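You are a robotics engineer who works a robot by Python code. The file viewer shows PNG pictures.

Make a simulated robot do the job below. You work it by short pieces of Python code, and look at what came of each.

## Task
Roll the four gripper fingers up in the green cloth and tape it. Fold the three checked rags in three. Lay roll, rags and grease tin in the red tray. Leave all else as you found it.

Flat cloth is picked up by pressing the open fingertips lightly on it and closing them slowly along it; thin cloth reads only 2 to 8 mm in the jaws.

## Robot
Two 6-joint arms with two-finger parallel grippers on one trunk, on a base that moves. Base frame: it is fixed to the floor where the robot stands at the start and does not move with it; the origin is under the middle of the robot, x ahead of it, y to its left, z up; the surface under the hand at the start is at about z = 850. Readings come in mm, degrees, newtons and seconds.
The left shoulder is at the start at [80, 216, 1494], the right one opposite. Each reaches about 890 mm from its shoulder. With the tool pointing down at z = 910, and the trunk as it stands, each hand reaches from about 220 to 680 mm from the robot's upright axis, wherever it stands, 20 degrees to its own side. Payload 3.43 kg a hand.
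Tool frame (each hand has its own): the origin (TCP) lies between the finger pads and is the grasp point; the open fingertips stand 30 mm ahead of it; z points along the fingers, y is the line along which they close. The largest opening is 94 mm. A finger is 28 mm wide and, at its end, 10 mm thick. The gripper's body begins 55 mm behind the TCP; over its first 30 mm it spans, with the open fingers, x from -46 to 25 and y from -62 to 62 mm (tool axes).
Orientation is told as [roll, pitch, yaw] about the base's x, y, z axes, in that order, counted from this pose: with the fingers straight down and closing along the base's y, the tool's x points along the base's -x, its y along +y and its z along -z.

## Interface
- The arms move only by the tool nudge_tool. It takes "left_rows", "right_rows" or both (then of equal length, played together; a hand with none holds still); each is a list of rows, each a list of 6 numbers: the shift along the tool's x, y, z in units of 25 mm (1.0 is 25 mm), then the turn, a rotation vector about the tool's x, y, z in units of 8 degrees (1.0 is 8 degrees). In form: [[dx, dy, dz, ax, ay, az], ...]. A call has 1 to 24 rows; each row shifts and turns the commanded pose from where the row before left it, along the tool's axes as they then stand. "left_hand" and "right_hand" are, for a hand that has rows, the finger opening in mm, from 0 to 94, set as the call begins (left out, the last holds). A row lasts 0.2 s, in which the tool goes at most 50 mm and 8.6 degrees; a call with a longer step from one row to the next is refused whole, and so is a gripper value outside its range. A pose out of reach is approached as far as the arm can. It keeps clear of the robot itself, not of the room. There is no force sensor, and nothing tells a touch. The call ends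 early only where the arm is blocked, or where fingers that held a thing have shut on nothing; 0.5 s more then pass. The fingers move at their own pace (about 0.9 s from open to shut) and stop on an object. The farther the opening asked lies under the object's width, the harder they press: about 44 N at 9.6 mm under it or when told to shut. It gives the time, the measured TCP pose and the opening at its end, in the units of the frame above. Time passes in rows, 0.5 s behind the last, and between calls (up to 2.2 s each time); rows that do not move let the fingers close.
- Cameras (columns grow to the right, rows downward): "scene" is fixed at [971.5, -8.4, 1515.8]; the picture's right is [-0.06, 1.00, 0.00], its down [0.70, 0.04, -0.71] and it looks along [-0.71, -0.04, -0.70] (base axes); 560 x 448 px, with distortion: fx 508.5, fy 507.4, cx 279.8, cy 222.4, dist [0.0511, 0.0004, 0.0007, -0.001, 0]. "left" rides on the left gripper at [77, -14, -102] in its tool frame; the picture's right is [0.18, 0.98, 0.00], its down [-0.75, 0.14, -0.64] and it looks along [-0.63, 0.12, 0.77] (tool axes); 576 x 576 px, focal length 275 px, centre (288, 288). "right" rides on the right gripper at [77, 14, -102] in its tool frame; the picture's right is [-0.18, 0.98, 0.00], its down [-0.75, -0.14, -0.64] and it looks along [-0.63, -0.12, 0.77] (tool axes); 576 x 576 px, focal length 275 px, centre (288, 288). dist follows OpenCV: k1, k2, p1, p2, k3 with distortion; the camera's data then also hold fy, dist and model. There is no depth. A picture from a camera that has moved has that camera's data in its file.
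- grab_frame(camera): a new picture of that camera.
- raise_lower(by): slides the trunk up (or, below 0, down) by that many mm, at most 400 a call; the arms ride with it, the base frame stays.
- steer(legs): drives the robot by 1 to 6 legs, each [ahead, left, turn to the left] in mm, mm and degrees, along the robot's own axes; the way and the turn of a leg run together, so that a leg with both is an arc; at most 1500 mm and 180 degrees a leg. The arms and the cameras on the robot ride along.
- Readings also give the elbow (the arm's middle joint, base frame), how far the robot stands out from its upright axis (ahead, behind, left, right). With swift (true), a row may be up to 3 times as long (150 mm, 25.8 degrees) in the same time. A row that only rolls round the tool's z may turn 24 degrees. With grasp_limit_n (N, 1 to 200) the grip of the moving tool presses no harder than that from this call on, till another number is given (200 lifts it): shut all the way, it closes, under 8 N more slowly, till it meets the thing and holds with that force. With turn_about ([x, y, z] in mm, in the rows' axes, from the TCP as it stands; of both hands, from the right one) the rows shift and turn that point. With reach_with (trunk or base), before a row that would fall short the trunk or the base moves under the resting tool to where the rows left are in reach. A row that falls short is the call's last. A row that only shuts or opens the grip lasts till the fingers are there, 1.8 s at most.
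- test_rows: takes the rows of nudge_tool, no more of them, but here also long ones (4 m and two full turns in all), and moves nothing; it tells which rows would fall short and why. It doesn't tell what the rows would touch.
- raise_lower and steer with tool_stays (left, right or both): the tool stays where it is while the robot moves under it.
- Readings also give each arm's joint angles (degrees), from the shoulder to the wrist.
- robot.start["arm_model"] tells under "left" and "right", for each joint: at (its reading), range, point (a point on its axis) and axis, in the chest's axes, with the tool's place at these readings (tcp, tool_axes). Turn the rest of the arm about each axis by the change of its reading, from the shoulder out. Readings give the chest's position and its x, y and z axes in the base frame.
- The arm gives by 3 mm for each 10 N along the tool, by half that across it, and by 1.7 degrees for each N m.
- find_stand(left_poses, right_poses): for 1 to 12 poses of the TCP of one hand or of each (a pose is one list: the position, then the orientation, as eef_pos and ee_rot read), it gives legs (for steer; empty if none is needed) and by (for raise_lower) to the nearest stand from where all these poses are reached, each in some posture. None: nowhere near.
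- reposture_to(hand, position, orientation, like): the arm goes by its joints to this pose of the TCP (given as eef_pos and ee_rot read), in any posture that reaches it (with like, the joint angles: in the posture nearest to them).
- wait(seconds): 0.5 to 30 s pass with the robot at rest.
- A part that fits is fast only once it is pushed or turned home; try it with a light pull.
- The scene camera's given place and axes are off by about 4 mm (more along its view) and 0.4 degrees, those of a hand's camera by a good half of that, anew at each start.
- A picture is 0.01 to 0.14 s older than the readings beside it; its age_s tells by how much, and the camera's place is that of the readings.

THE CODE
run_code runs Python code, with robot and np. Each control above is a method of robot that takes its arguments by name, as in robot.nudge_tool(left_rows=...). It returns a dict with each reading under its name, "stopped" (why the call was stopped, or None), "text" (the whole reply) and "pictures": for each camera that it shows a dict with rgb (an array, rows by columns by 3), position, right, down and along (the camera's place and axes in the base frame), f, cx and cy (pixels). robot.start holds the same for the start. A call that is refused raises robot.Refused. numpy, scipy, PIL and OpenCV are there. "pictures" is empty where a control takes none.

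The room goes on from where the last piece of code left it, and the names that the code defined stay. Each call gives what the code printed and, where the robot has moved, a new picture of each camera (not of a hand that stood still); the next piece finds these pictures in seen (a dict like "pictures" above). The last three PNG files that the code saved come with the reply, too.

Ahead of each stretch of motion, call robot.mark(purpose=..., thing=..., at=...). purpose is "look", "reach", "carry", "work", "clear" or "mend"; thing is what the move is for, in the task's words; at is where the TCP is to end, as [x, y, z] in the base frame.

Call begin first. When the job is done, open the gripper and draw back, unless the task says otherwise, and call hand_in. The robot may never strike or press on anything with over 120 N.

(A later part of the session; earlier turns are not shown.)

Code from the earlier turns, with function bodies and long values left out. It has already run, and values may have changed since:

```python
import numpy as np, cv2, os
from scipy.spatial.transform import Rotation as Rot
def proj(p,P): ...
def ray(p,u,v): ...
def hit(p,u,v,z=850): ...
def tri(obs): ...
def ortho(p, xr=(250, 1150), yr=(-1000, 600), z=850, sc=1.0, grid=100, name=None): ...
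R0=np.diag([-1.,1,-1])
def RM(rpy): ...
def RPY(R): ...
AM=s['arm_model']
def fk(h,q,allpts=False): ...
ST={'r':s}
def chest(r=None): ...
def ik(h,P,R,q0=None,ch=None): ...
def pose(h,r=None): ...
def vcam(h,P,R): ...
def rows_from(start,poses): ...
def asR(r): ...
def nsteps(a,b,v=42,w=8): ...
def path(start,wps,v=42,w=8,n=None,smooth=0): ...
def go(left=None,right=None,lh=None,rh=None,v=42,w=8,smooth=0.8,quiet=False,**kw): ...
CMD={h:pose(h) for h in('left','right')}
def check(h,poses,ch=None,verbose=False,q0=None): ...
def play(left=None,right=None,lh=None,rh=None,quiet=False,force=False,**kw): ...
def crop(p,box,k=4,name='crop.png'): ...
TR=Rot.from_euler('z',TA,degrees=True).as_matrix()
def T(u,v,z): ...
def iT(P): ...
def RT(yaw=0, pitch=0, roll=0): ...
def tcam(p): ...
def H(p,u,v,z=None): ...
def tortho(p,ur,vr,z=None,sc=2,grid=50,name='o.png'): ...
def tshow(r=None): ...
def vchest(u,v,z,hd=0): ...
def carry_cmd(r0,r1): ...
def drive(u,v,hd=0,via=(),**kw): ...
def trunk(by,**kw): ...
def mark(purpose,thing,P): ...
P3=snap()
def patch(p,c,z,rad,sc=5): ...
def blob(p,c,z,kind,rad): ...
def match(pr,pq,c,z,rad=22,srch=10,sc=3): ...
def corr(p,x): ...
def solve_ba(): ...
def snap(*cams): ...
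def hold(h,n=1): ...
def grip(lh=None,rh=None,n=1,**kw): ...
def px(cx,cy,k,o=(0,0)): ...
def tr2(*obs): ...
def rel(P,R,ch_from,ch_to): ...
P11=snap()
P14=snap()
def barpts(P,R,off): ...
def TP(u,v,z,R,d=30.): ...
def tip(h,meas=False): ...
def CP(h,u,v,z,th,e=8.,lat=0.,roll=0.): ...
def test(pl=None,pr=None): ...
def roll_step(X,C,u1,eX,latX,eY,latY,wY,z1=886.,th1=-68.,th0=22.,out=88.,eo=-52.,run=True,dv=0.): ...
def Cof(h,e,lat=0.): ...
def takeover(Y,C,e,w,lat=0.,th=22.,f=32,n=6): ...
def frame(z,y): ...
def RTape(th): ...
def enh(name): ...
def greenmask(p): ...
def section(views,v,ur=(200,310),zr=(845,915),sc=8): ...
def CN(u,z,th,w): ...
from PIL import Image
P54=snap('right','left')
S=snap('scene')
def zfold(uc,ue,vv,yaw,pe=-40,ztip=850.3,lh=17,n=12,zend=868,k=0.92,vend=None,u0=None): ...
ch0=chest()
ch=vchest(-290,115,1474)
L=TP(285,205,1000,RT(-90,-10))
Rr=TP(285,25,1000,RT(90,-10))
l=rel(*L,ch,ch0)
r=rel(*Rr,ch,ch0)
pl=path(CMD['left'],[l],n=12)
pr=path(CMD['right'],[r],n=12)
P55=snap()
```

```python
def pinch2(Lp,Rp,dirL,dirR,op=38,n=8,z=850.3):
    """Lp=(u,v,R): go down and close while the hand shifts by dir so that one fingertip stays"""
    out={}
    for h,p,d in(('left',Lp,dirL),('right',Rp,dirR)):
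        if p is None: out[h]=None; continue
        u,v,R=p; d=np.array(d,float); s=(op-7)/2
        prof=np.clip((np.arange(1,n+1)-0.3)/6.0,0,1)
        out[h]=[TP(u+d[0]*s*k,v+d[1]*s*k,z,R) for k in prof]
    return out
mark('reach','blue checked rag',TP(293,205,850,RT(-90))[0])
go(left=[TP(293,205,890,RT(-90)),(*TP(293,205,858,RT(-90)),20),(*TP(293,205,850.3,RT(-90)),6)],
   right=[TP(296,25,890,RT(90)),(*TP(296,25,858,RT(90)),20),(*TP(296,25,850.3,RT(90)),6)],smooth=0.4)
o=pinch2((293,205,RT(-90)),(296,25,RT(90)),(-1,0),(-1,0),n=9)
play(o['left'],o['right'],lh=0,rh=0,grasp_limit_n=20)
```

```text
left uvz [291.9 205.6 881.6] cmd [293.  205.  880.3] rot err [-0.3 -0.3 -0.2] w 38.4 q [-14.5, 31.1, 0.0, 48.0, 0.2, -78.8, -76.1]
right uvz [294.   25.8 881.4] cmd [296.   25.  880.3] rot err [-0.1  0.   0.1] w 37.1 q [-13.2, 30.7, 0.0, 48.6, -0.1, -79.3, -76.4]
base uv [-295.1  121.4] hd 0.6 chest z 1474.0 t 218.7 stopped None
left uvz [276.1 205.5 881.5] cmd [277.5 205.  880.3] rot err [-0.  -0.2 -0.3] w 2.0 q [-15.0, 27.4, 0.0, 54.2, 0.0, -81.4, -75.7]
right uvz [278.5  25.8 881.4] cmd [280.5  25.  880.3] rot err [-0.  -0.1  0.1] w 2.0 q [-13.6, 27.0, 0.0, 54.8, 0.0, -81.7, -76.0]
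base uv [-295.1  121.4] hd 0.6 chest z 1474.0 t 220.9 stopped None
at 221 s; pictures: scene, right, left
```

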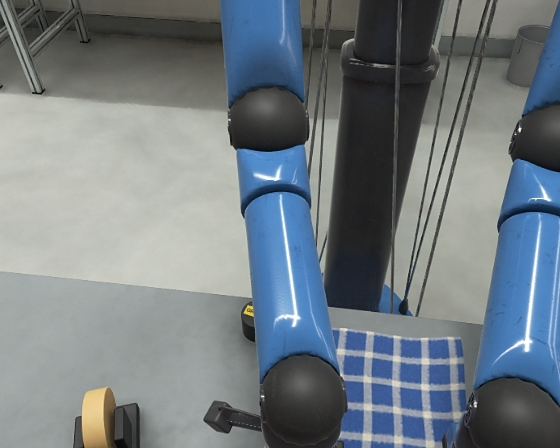

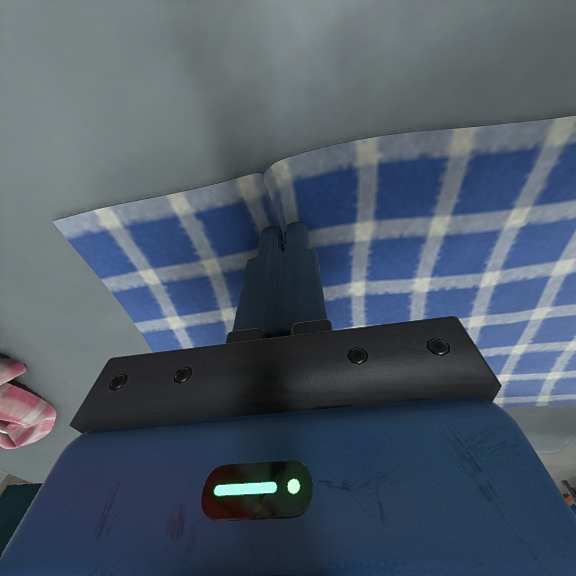

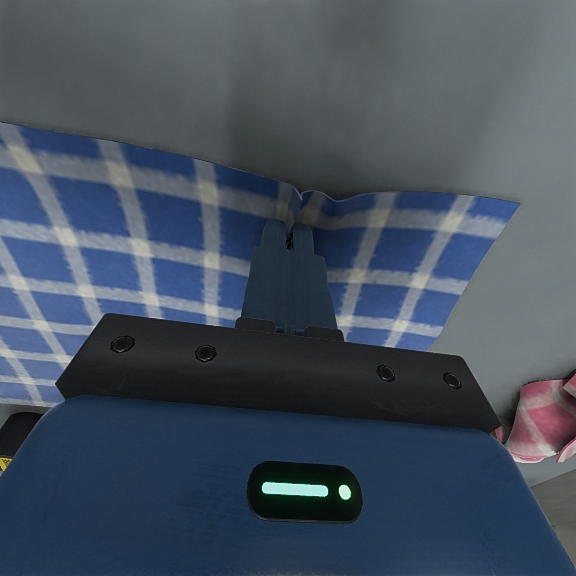

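```python
P56=snap()
crop(P56['left'],(220,160,380,300),5,'a.png'); crop(P56['right'],(200,140,360,280),5,'b.png')
print(ST['r']['text'])
```

```text
time: 220.9
left_eef_pos: [770.1, 183.7, 881.5]
left_ee_rot: [0.2, 0.0, -94.7]
left_grip_width: 2.0
left_joint angles: [-15.0, 27.4, 0.0, 54.2, 0.0, -81.4, -75.7]
left_elbow: [478.0, 284.0, 1170.1]
right_eef_pos: [758.7, 4.4, 881.4]
right_ee_rot: [-0.1, 0.0, 85.7]
right_grip_width: 2.0
right_joint angles: [-13.6, 27.0, 0.0, 54.8, 0.0, -81.7, -76.0]
right_elbow: [454.0, -48.0, 1168.0]
left joints allow a turn about the tool's z of: [90.0, -240.0]
right joints allow a turn about the tool's z of: [240.0, -90.0]
trunk travel left (down, up): [-806.0, 34.0]
robot x, y, heading: [194.1, 143.7, -3.8]
stands out: [620.0, 360.0, 360.0, 370.0]
chest position: [193.6, 139.9, 1474.0]
chest axes: [[0.9976, -0.0691, 0.0004], [0.0691, 0.9976, 0.0], [-0.0004, 0.0, 1.0]]
at 221 s; pictures: a.png, b.png
```

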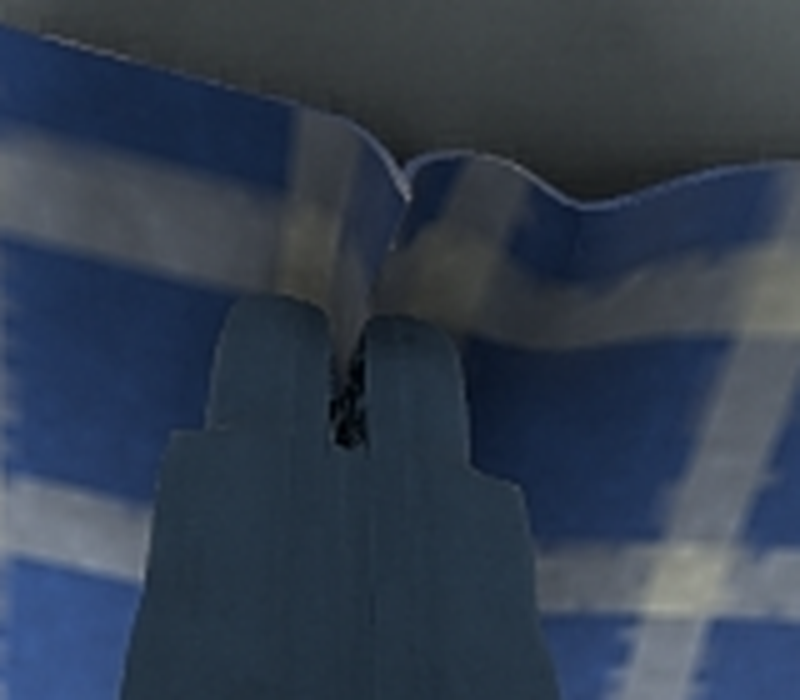

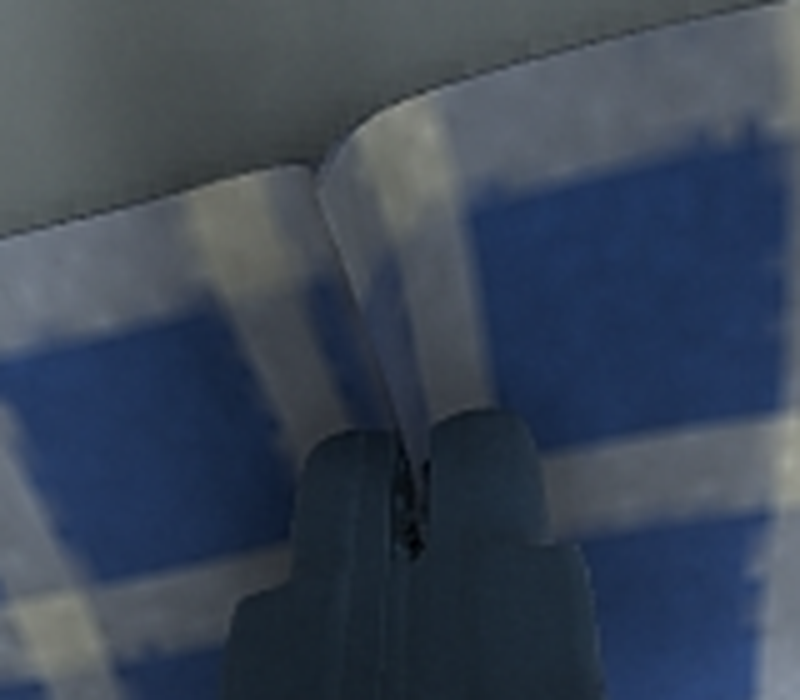

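```python
def zarc(u0,v0,u1,v1,yaw,pe=-40,z0=850.3,z1=865,hh=100,n=13):
    out=[]
    for s in np.linspace(0,1,n+1)[1:]:
        s=0.5*s+0.5*(0.5-0.5*np.cos(np.pi*s))
        a=np.pi*s
        c=0.5-0.5*np.cos(a); c=0.75*c+0.25*s
        out.append(TP(u0+(u1-u0)*c,v0+(v1-v0)*c,z0+(z1-z0)*s+(hh-(z1-z0)/2)*np.sin(a),RT(yaw,pe*min(1,s*1.1))))
    return out
pl=zarc(277.5,205,47,207,-90); pr=zarc(280.5,25,49,25,90)
print([ (iT(P+30*R[:,2])).round().tolist() for P,R in pl])
print(test(pl,pr))
mark('work','blue checked rag',pl[-1][0])
play(pl,pr)
P57=snap()
tortho(P57['scene'],(-20,260),(-100,320),sc=2,name='o.png')
```

```text
[[274.0, 205.0, 864.0], [267.0, 205.0, 882.0], [254.0, 205.0, 902.0], [235.0, 205.0, 922.0], [209.0, 206.0, 939.0], [178.0, 206.0, 948.0], [146.0, 206.0, 950.0], [115.0, 206.0, 943.0], [90.0, 207.0, 929.0], [70.0, 207.0, 912.0], [58.0, 207.0, 894.0], [51.0, 207.0, 878.0], [47.0, 207.0, 865.0]]
every row is in reach
left uvz [ 27.3 208.3 887.2] cmd [ 27.7 207.  888. ] rot err [-0.4 -0.2 -0.2] w 2.2 q [-48.5, -28.3, 0.0, 107.9, -35.3, -55.5, -27.8]
right uvz [ 28.   26.3 888.1] cmd [ 29.7  25.  888. ] rot err [-0.1  0.2  0.2] w 2.2 q [-47.9, -28.6, 0.0, 108.4, -35.0, -56.3, -28.2]
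base uv [-295.1  121.4] hd 0.6 chest z 1474.0 t 224.6 stopped None
at 225 s; pictures: scene, right, left, o.png
```

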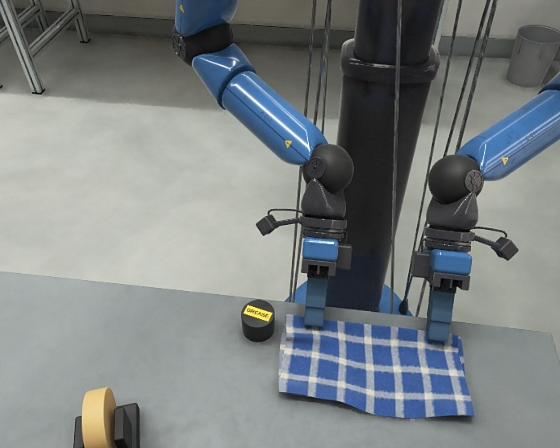

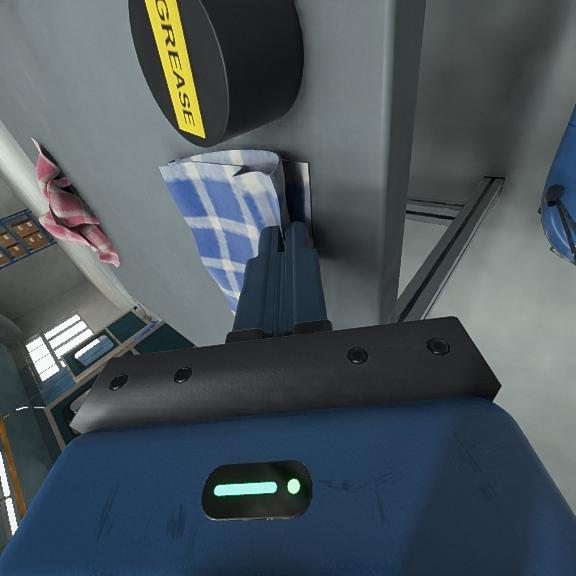

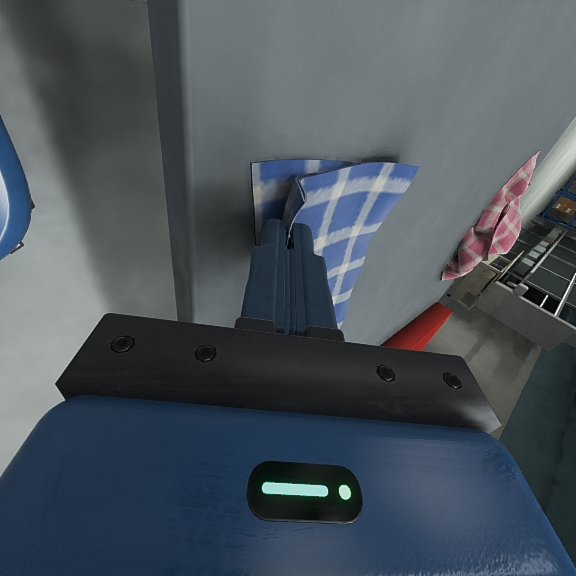

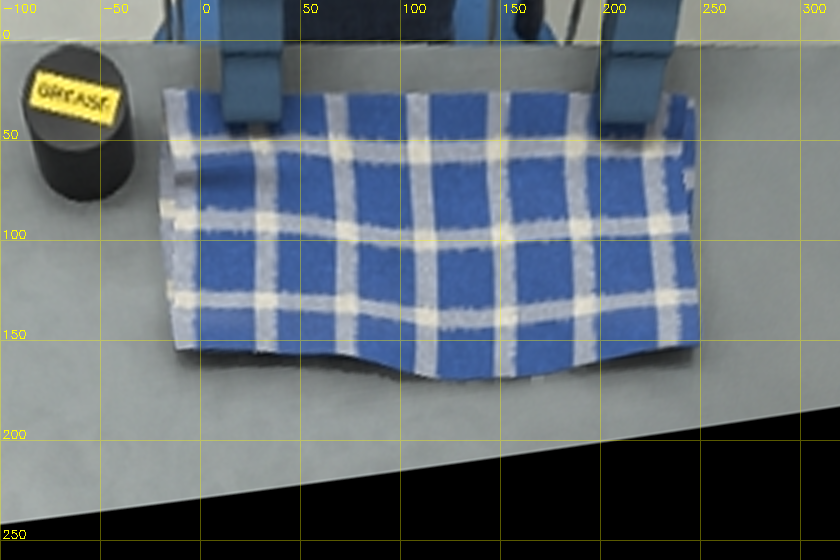

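```python
crop(P55['right'],(10,130,170,330),5,'a.png'); crop(P55['left'],(390,165,576,340),5,'b.png')
for n in ['P11','P12','P14','P3']:
    p=globals()[n]
    print(n,{k:iT(p[k]['position']).round().tolist() for k in p} if 'rgb' not in p else iT(p['position']).round())
ims=[]
for n,c in[('P11','left'),('P12','left'),('P14','left')]:
    p=globals()[n]; p=p[c] if c in p else p
    ims.append(p['rgb'])
Image.fromarray(np.hstack(ims)).save('c.png')
```

```text
P11 {'left': [122.0, 340.0, 1123.0], 'right': [447.0, -62.0, 1130.0], 'scene': [492.0, 35.0, 1516.0]}
P12 {'left': [123.0, 338.0, 1039.0], 'right': [447.0, -65.0, 1045.0], 'scene': [492.0, 35.0, 1516.0]}
P14 {'left': [137.0, 340.0, 1131.0], 'right': [441.0, -61.0, 1137.0], 'scene': [492.0, 35.0, 1516.0]}
P3 {'left': [356.0, 266.0, 1212.0], 'right': [320.0, -315.0, 1218.0], 'scene': [492.0, 29.0, 1516.0]}
at 225 s; pictures: a.png, b.png, c.png
```

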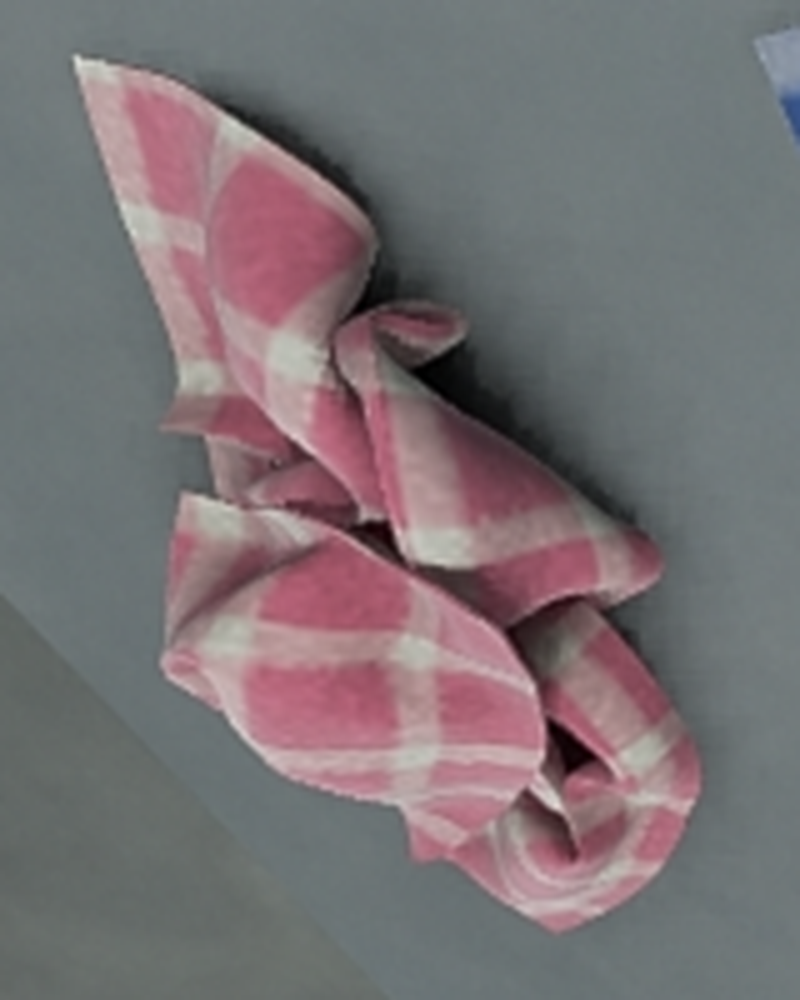

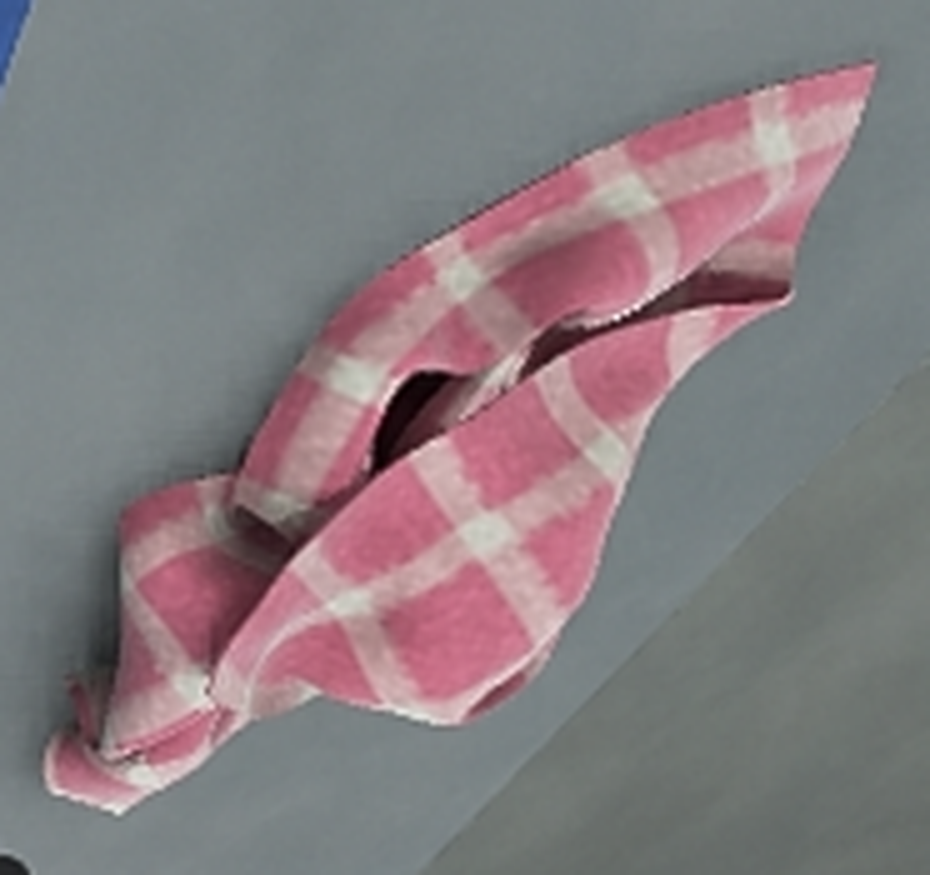

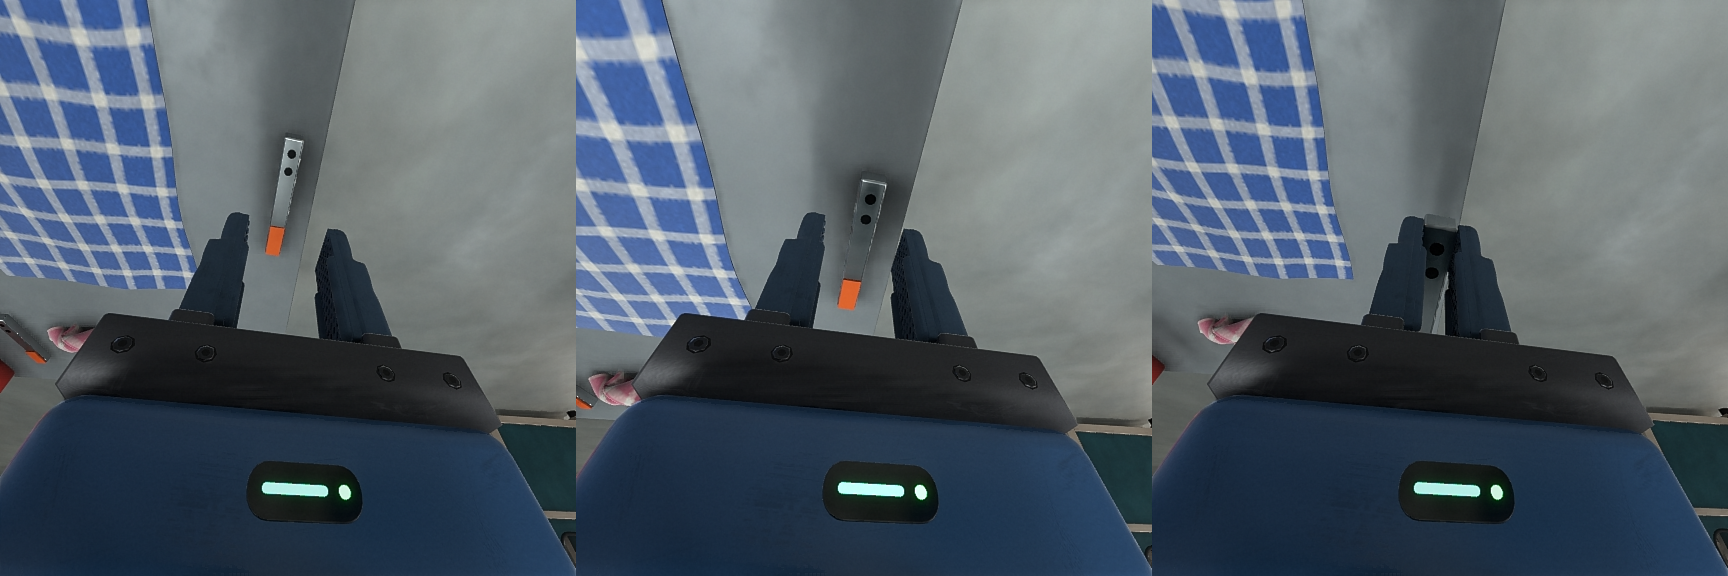

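```python
def ccrop(p,uvz,r=90,k=5):
    c=proj(p,T(*uvz)); x,y=int(c[0]),int(c[1]); box=(x-r,y-r,x+r,y+r)
    im=Image.fromarray(p['rgb']).crop(box).resize((2*r*k,2*r*k),Image.LANCZOS); return im,box
for i,(n,c) in enumerate([('P11','right'),('P14','right'),('P3','left')]):
    p=globals()[n][c]; im,box=ccrop(p,(600,100,860),r=110,k=4); im.save('abc'[i]+'.png'); print(n,box)
```

```text
P11 (352, 108, 572, 328)
P14 (346, 111, 566, 331)
P3 (96, 29, 316, 249)
at 225 s; pictures: a.png, b.png, c.png
```

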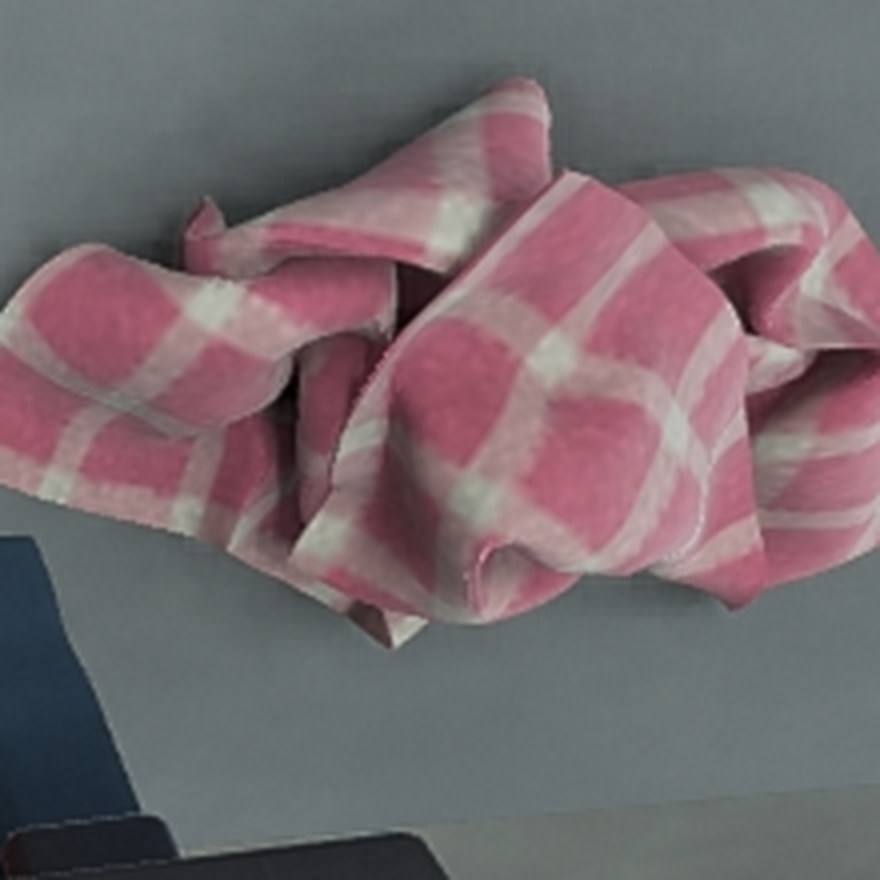

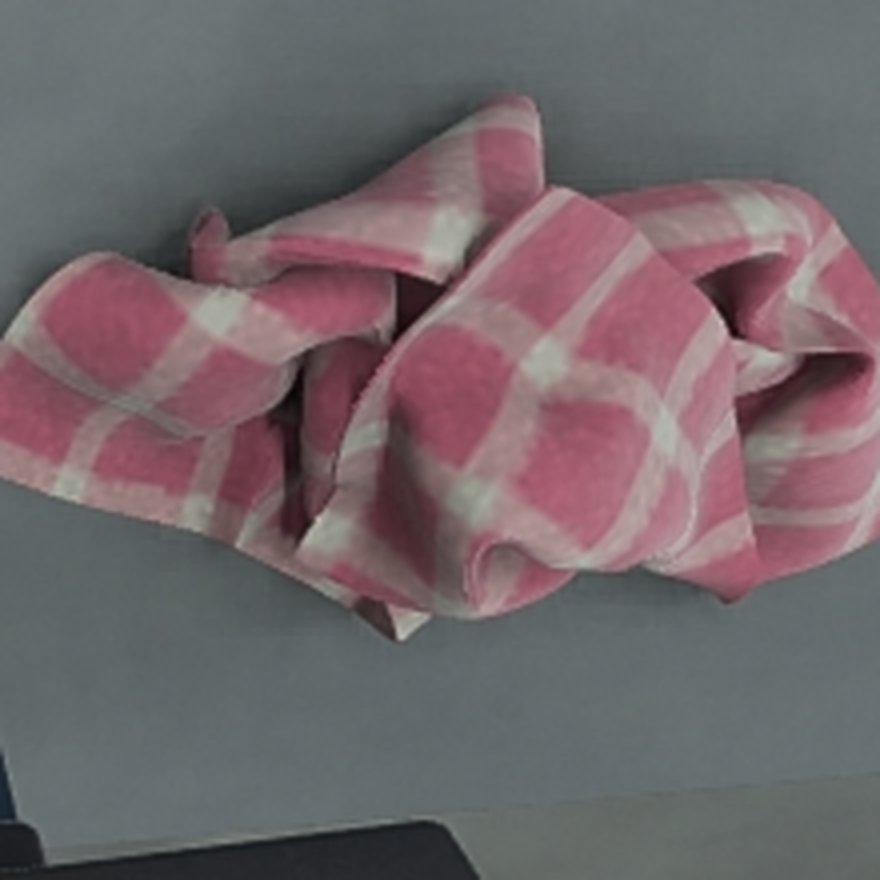

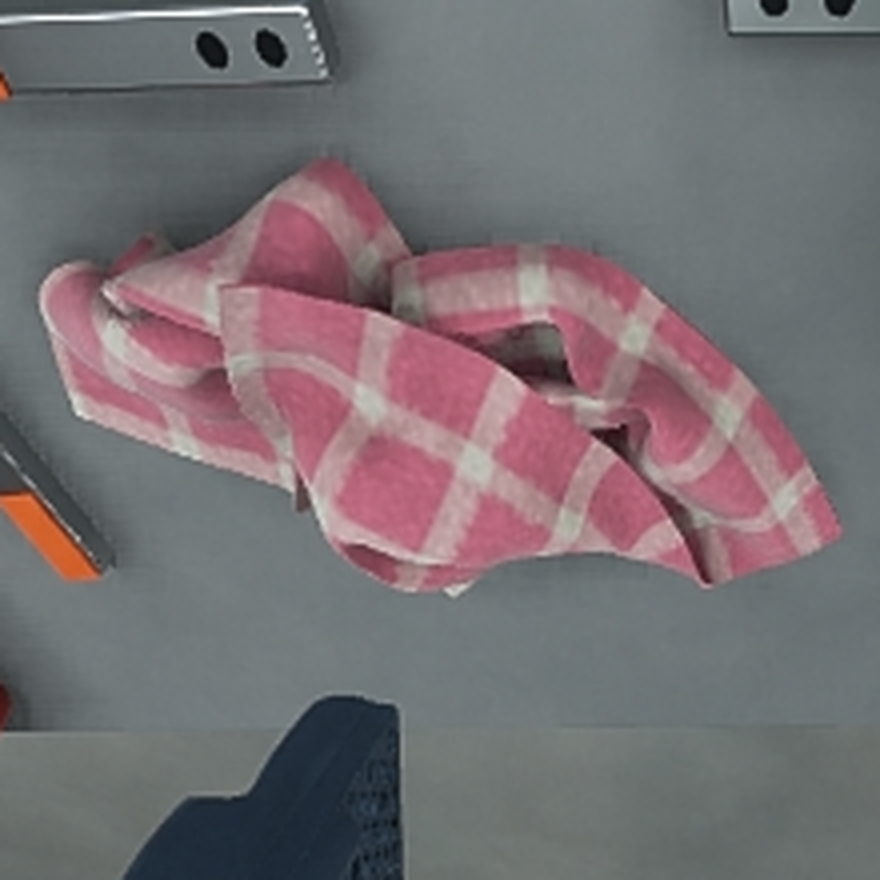

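```python
a=lambda x,y:(P11['right'],px(x,y,4,(352,108)))
b=lambda x,y:(P14['right'],px(x,y,4,(346,111)))
c=lambda x,y:(P3['left'],px(x,y,4,(96,29)))
r=lambda x,y:(P55['right'],px(x,y,5,(10,130)))
l=lambda x,y:(P55['left'],px(x,y,5,(390,165)))
print('K3',tr2(a(293,562),b(300,553),r(183,493)))
print('K3 white cross',tr2(a(330,535),b(335,530),r(215,520)))
print('top',tr2(a(568,170),b(553,187),l(215,690)), tr2(a(568,170),c(222,287)))
print('fold far',tr2(a(478,612),b(478,610),r(165,665)))
print('cross1',tr2(a(478,500),b(478,497),r(225,640)))
print('cross2',tr2(a(553,358),b(545,362),r(415,650),l(345,603)))
print('cross3',tr2(a(678,425),b(665,425),l(485,535)))
print('fold K2',tr2(a(738,608),r(415,860),l(792,297)))
print('K2',tr2(r(556,932),l(877,62)),H(P55['left'],*px(877,62,5,(390,165))))
print('K1',tr2(r(75,57),l(120,812)),H(P55['right'],*px(75,57,5,(10,130))))
print('white tip',tr2(a(392,648),c(457,597)))
for nm,f,pts in[('K1 edges',r,[(75,57),(140,225),(200,380),(235,135),(375,245)]),('K2 edges',l,[(877,62),(770,90),(615,150),(440,245),(795,255),(792,297)])]:
    print(nm,[H(f(*q)[0],*f(*q)[1]).round().tolist()[:2] for q in pts])
print('K1 bump',tr2(r(375,245),a(90,245),l(48,760)))
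print('K1 cross',tr2(r(295,355),a(210,300),l(140,772)))
```

```text
K3 (array([620.6,  59.9, 874. ]), array([0.8, 0.8, 0.7]))
K3 white cross (array([611.1,  66. , 878.4]), array([0.4, 0.5, 0.7]))
top (array([519.3,  80.8, 906.6]), array([0.2, 0.1, 0.1])) (array([517.9,  78.9, 909.1]), array([0.4, 0.4]))
fold far (array([619.2,  90. , 908. ]), array([0.5, 1.1, 1.4]))
cross1 (array([583.9,  79.2, 913.3]), array([0.5, 0.5, 0. ]))
cross2 (array([563.2,  99.4, 890.8]), array([0.8, 0.7, 0.1, 1.5]))
cross3 (array([581. , 128.5, 896.5]), array([0.3, 0.1, 0.2]))
fold K2 (array([657.2, 190.7, 868.7]), array([1.4, 1.9, 0.7]))
K2 (array([647.9, 243.6, 852. ]), array([0.3, 0.3])) [648.86659548 243.4430867  851.        ]
K1 (array([586.4, -31.9, 851.6]), array([0.2, 0.2])) [587.37087653 -31.86184059 851.        ]
white tip (array([651.1,  90.4, 878.2]), array([0.2, 0.2]))
K1 edges [[587.0, -32.0], [603.0, 2.0], [620.0, 39.0], [560.0, -12.0], [542.0, 14.0]]
K2 edges [[649.0, 243.0], [624.0, 233.0], [592.0, 214.0], [560.0, 185.0], [674.0, 195.0], [685.0, 183.0]]
K1 bump (array([532.3,   7.7, 861.7]), array([4.6, 3.9, 2.1]))
K1 cross (array([542.1,  25.5, 885.3]), array([0.5, 0.5, 0.9]))
at 225 s; pictures: none, as the robot has not moved
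```

```python
def RY(yaw,pitch):
    "lean by pitch (about the closing line), then turn the whole by yaw about the vertical"
    return TR@Rot.from_euler('z',yaw,degrees=True).as_matrix()@Rot.from_euler('y',pitch,degrees=True).as_matrix()@R0
for bu,bv,hd in[(-190,25,0),(-190,25,5),(-195,30,10)]:
  for cz in(1400,1340,1280,1220):
    ch=vchest(bu,bv,cz,hd); row=[]
    for pt in(-20,-25,-30,-35,-40):
        ql,el=ik('left',*TP(645,217,858,RY(-12,pt)),q0=[0,50,0,30,0,-50,0],ch=ch)
        qr,er=ik('right',*TP(585,-5,858,RY(12,pt)),q0=[0,50,0,30,0,-50,0],ch=ch)
        row.append((pt,el,float(ql[3]),er,float(qr[3])))
    print(bu,bv,hd,cz,row)
print(AM['left']['range'])
```

```text
-190 25 0 1400 [(-20, 52.1, 12.5, 24.1, 12.4), (-25, 42.3, 12.5, 13.7, 12.5), (-30, 33.5, 12.5, 4.0, 12.5), (-35, 25.9, 12.5, 0.0, 26.1), (-40, 19.6, 12.7, 0.0, 34.0)]
-190 25 0 1340 [(-20, 31.1, 12.5, 3.3, 12.4), (-25, 20.1, 12.5, 0.0, 32.4), (-30, 9.9, 12.5, 0.0, 42.3), (-35, 0.7, 12.5, 0.0, 48.7), (-40, 0.0, 30.2, 0.0, 53.1)]
-190 25 0 1280 [(-20, 14.9, 12.6, 0.0, 37.6), (-25, 3.0, 12.5, 0.0, 47.7), (-30, 0.0, 32.3, 0.0, 54.8), (-35, 0.0, 41.9, 0.0, 60.1), (-40, 0.0, 48.1, 0.0, 64.3)]
-190 25 0 1220 [(-20, 3.3, 12.5, 0.0, 47.7), (-25, 0.0, 34.1, 0.0, 56.0), (-30, 0.0, 45.0, 0.0, 62.5), (-35, 0.0, 52.3, 0.0, 67.7), (-40, 0.0, 57.8, 0.0, 71.9)]
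-190 25 5 1400 [(-20, 66.9, 12.5, 9.4, 12.4), (-25, 57.3, 12.4, 0.0, 20.4), (-30, 48.7, 12.6, 0.0, 34.7), (-35, 41.3, 12.7, 0.0, 41.6), (-40, 35.1, 12.5, 0.0, 45.9)]
-190 25 5 1340 [(-20, 45.8, 12.5, 0.0, 36.0), (-25, 35.0, 12.5, 0.0, 45.7), (-30, 25.1, 12.5, 0.0, 52.4), (-35, 16.1, 12.5, 0.0, 57.3), (-40, 8.3, 12.5, 0.0, 60.9)]
-190 25 5 1280 [(-20, 29.4, 12.4, 0.0, 49.5), (-25, 17.7, 12.5, 0.0, 57.0), (-30, 6.6, 12.5, 0.0, 62.8), (-35, 0.0, 25.5, 0.0, 67.3), (-40, 0.0, 36.5, 0.0, 70.9)]
-190 25 5 1220 [(-20, 17.6, 12.5, 0.0, 57.3), (-25, 5.2, 12.5, 0.0, 64.1), (-30, 0.0, 30.7, 0.0, 69.7), (-35, 0.0, 41.9, 0.0, 74.3), (-40, 0.0, 49.0, 0.0, 78.0)]
-195 30 10 1400 [(-20, 86.3, 12.8, 0.0, 22.8), (-25, 77.0, 12.5, 0.0, 37.0), (-30, 68.7, 12.4, 0.0, 44.6), (-35, 61.4, 12.4, 0.0, 49.6), (-40, 55.5, 12.6, 0.0, 53.0)]
-195 30 10 1340 [(-20, 65.0, 12.5, 0.0, 46.0), (-25, 54.6, 12.8, 0.0, 53.4), (-30, 45.0, 12.4, 0.0, 59.0), (-35, 36.3, 12.5, 0.0, 63.2), (-40, 28.8, 12.5, 0.0, 66.4)]
-195 30 10 1280 [(-20, 48.4, 12.5, 0.0, 56.9), (-25, 37.0, 12.5, 0.0, 63.3), (-30, 26.2, 12.5, 0.0, 68.4), (-35, 16.2, 12.5, 0.0, 72.5), (-40, 7.2, 12.5, 0.0, 75.8)]
-195 30 10 1220 [(-20, 36.4, 12.5, 0.0, 63.7), (-25, 24.2, 12.4, 0.0, 69.8), (-30, 12.5, 12.5, 0.0, 74.9), (-35, 1.3, 12.5, 0.0, 79.1), (-40, 0.0, 32.7, 0.0, 82.6)]
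[[-107.0, 107.0], [-66.0, 124.0], [0.0, 0.0], [2.0, 147.0], [-164.0, 164.0], [-115.0, 115.0], [-172.0, 172.0]]
at 225 s; pictures: none, as the robot has not moved
```

```python
ch0=chest(); chP=vchest(-192,25,1274,-1)
Lr=rel(*TP(575,225,975,RY(-12,-30)),chP,ch0); Rr=rel(*TP(545,-12,975,RY(12,-26)),chP,ch0)
print(iT(Lr[0]),iT(Rr[0]))
a=[TP(42,207,864,RT(-90,-40))]*2; b=[TP(44,25,864,RT(90,-40))]*2
play(a[:1],b[:1],quiet=True)
def back(p,d): return (p[0]-p[1][:,2]*d,p[1])
pl=[a[0],back(a[0],1),back(a[0],4),back(a[0],14),back(a[0],32)]; pr=[b[0],back(b[0],1),back(b[0],4),back(b[0],14),back(b[0],32)]
wl=[TP(45,212,960,RT(-80,-38)),Lr]; wr=[TP(45,20,960,RT(80,-38)),Rr]
n=max(len(path(pl[-1],wl,48)),len(path(pr[-1],wr,48)))
pl+=path(pl[-1],wl,48,n=n,smooth=0.8); pr+=path(pr[-1],wr,48,n=n,smooth=0.8)
print(len(pl),check('left',pl),check('right',pr),test(pl,pr))
mark('clear','blue checked rag',Lr[0])
play(pl,pr,lh=24,rh=24)
P58=snap()
tortho(P58['scene'],(-20,260),(-100,320),sc=2,name='o.png')
```

```text
[ 449.36657135  339.54876922 1200.90619528] [ 427.27724815   96.06733162 1201.89164945]
17 (0, np.float64(17.9), array([  2.1,  43.9,   0. ,  78.6,   6.5, -93.2, -11. ])) (0, np.float64(15.7), array([-16.9,  46.7,   0. ,  74.6,  -1.7, -95.4,   3.4])) every row is in reach
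left uvz [ 448.3  342.8 1201.4] cmd [ 449.4  339.5 1200.9] rot err [-0.2 -0.3 -0. ] w 24.2 q [2.5, 43.7, 0.0, 79.1, 6.9, -93.2, -11.3]
right uvz [ 425.8   98.  1201.7] cmd [ 427.3   96.1 1201.9] rot err [-0.5  0.  -0.3] w 24.2 q [-17.3, 46.6, 0.0, 74.8, -2.4, -95.6, 3.6]
base uv [-295.1  121.4] hd 0.6 chest z 1474.0 t 229.9 stopped None
at 230 s; pictures: scene, right, left, o.png
```

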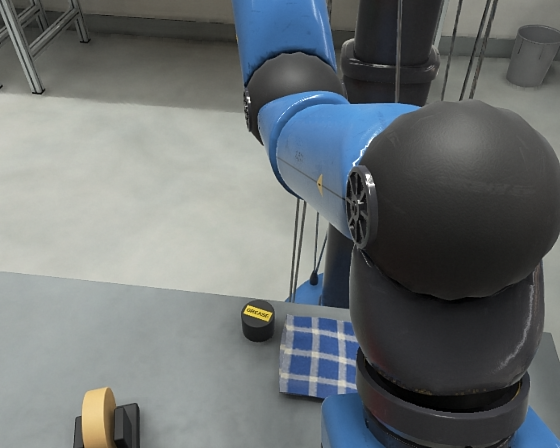

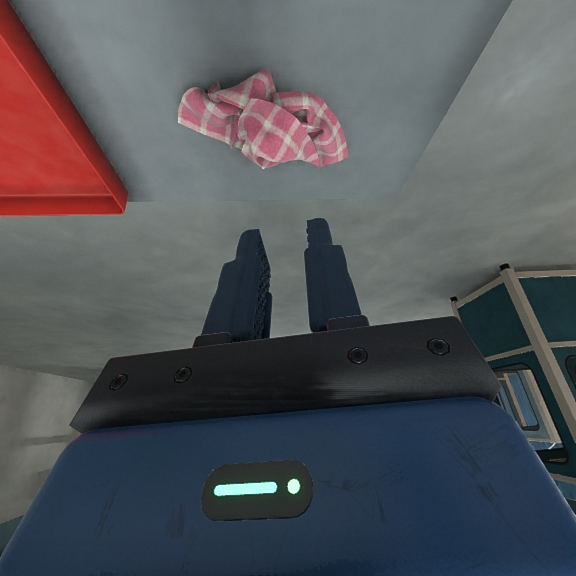

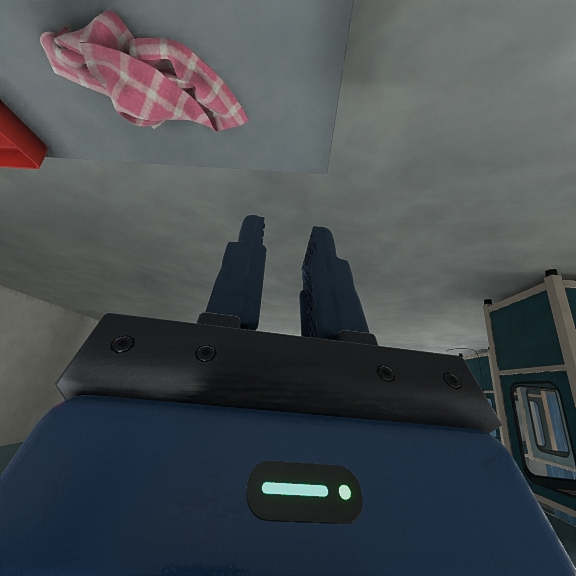

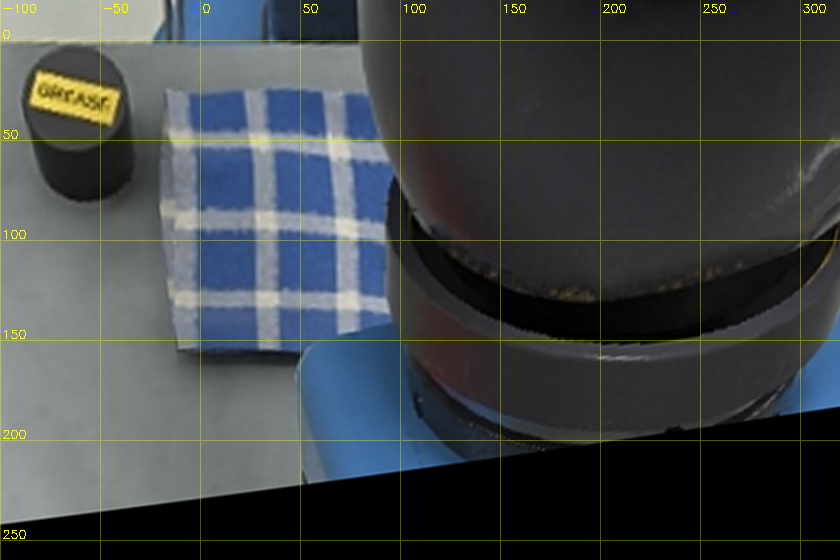

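```python
mark('reach','pink checked rag',TP(641,217,858,RY(-12,-28))[0])
trunk(-200)
drive(-193,22,-1)
P59=snap()
tortho(P59['left'],(480,760),(60,340),sc=3,grid=20,name='o1.png')
tortho(P59['right'],(460,740),(-130,150),sc=3,grid=20,name='o2.png')
```

```text
left uvz [ 448.5  342.4 1001.4] cmd [ 449.5  339.6 1001.8] rot err [-0.3 -0.   0. ] w 24.2 q [2.4, 43.7, 0.0, 78.9, 7.0, -93.3, -11.2]
right uvz [ 425.6   97.9 1002.1] cmd [ 427.4   96.2 1002.7] rot err [-0.5 -0.1 -0.1] w 24.2 q [-17.3, 46.5, 0.0, 75.0, -2.4, -95.6, 3.5]
base uv [-295.1  121.4] hd 0.6 chest z 1275.0 t 233.0 stopped None
[[102.43459771541389, -99.06549990437095, -1.6000000000000005]]
left uvz [ 554.6  221.6 1001.1] cmd [ 555.5  218.5 1002.2] rot err [-0.3 -0.1 -0. ] w 24.2 q [2.5, 43.7, 0.0, 78.8, 6.9, -93.1, -11.2]
right uvz [ 524.6  -21.9 1002.1] cmd [ 526.2  -24.2 1003.5] rot err [-0.1 -0.1 -0.1] w 24.2 q [-17.2, 46.4, 0.0, 75.0, -2.0, -95.4, 3.6]
base uv [-198.7   16. ] hd -1.3 chest z 1274.9 t 234.8 stopped None
at 235 s; pictures: scene, right, left, o1.png, o2.png
```

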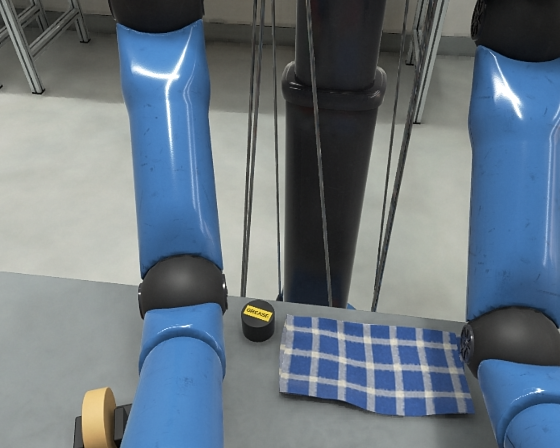

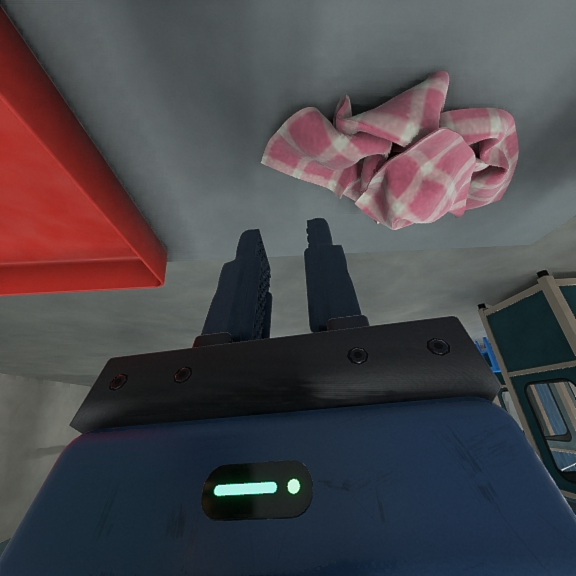

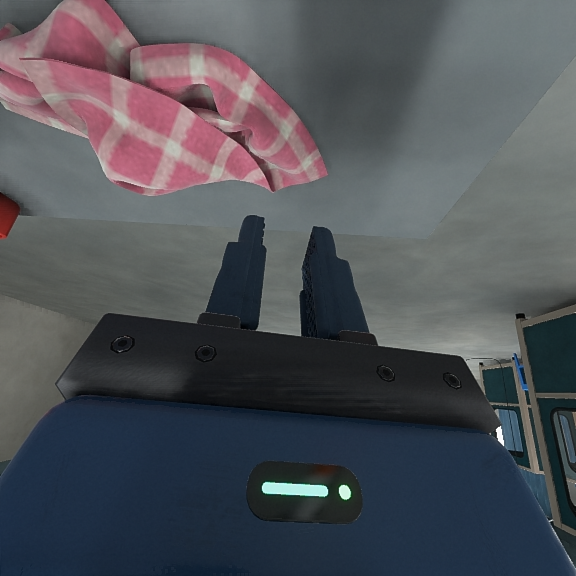

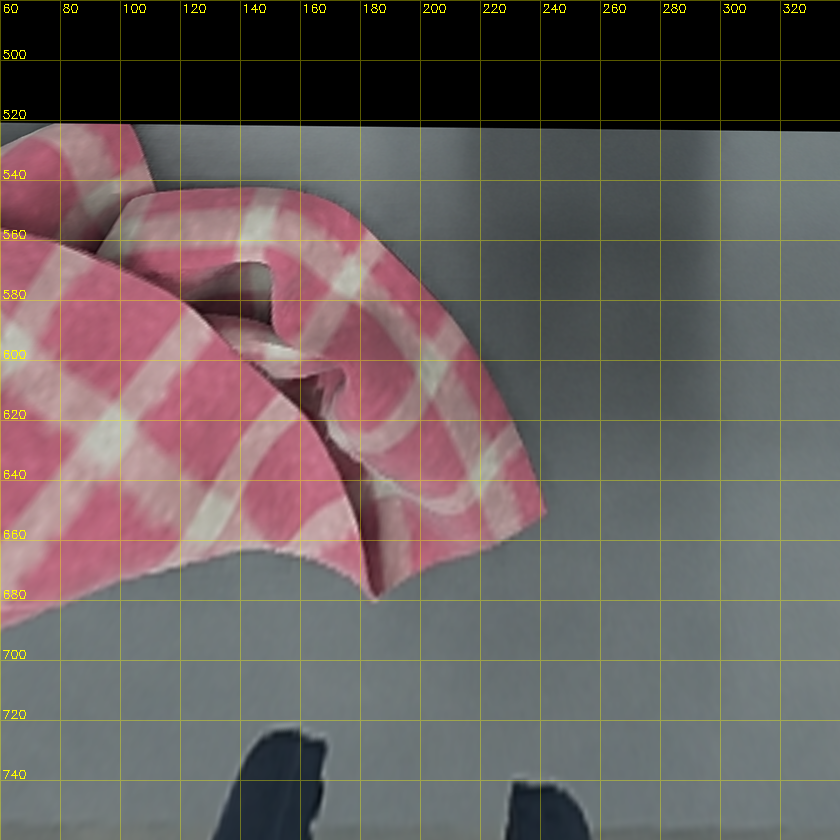

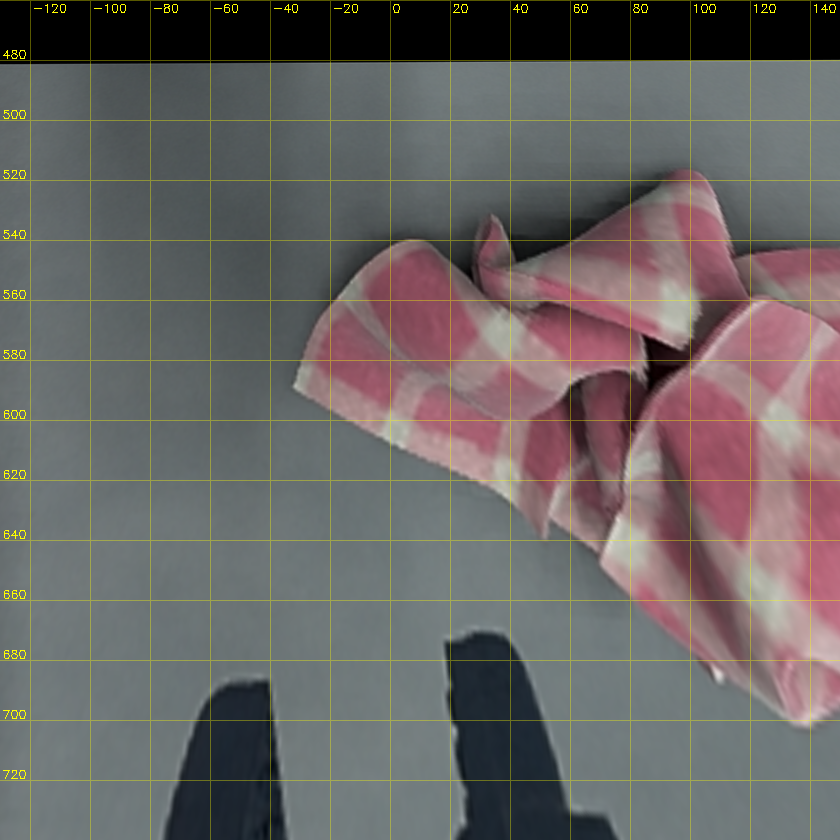

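```python
RL=RY(-20,-30); RR=RY(18,-24)
Lg=TP(646,213,856.6,RL); Rg=TP(587,-2.5,855.4,RR)
wl=[TP(640,214,900,RL),(*TP(646,213,866,RL),22),(*Lg,6)]
wr=[TP(582,-4,900,RR),(*TP(587,-2.5,865,RR),22),(*Rg,6)]
n=max(len(path(CMD['left'],wl)),len(path(CMD['right'],wr)))
pl=path(CMD['left'],wl,n=n,smooth=0.4); pr=path(CMD['right'],wr,n=n,smooth=0.4)
print(check('left',pl),check('right',pr),test(pl,pr))
play(pl,pr,lh=38,rh=38)
P60=snap()
crop(P60['left'],(170,90,410,330),4,'a.png'); crop(P60['right'],(170,90,410,330),4,'b.png')
```

```text
(0, np.float64(20.2), array([  3.1,  61.2,   0. ,  22.2,  12.9, -56. , -26.5])) (0, np.float64(26.5), array([-16.4,  55.7,   0. ,  35.1,   1.4, -66.9,  -3.1])) every row is in reach
left uvz [632.6 218.5 884.1] cmd [631.9 218.1 882.6] rot err [-0.2 -0.3 -0.1] w 38.2 q [3.4, 60.5, 0.0, 23.8, 13.3, -56.6, -26.7]
right uvz [575.6  -5.8 884.5] cmd [575.4  -6.3 882.8] rot err [ 0.  -0.2 -0.1] w 38.2 q [-16.6, 55.6, 0.0, 35.7, 1.2, -67.2, -2.9]
base uv [-198.5   15.7] hd -1.3 chest z 1275.1 t 236.5 stopped None
at 236 s; pictures: scene, right, left, a.png, b.png
```

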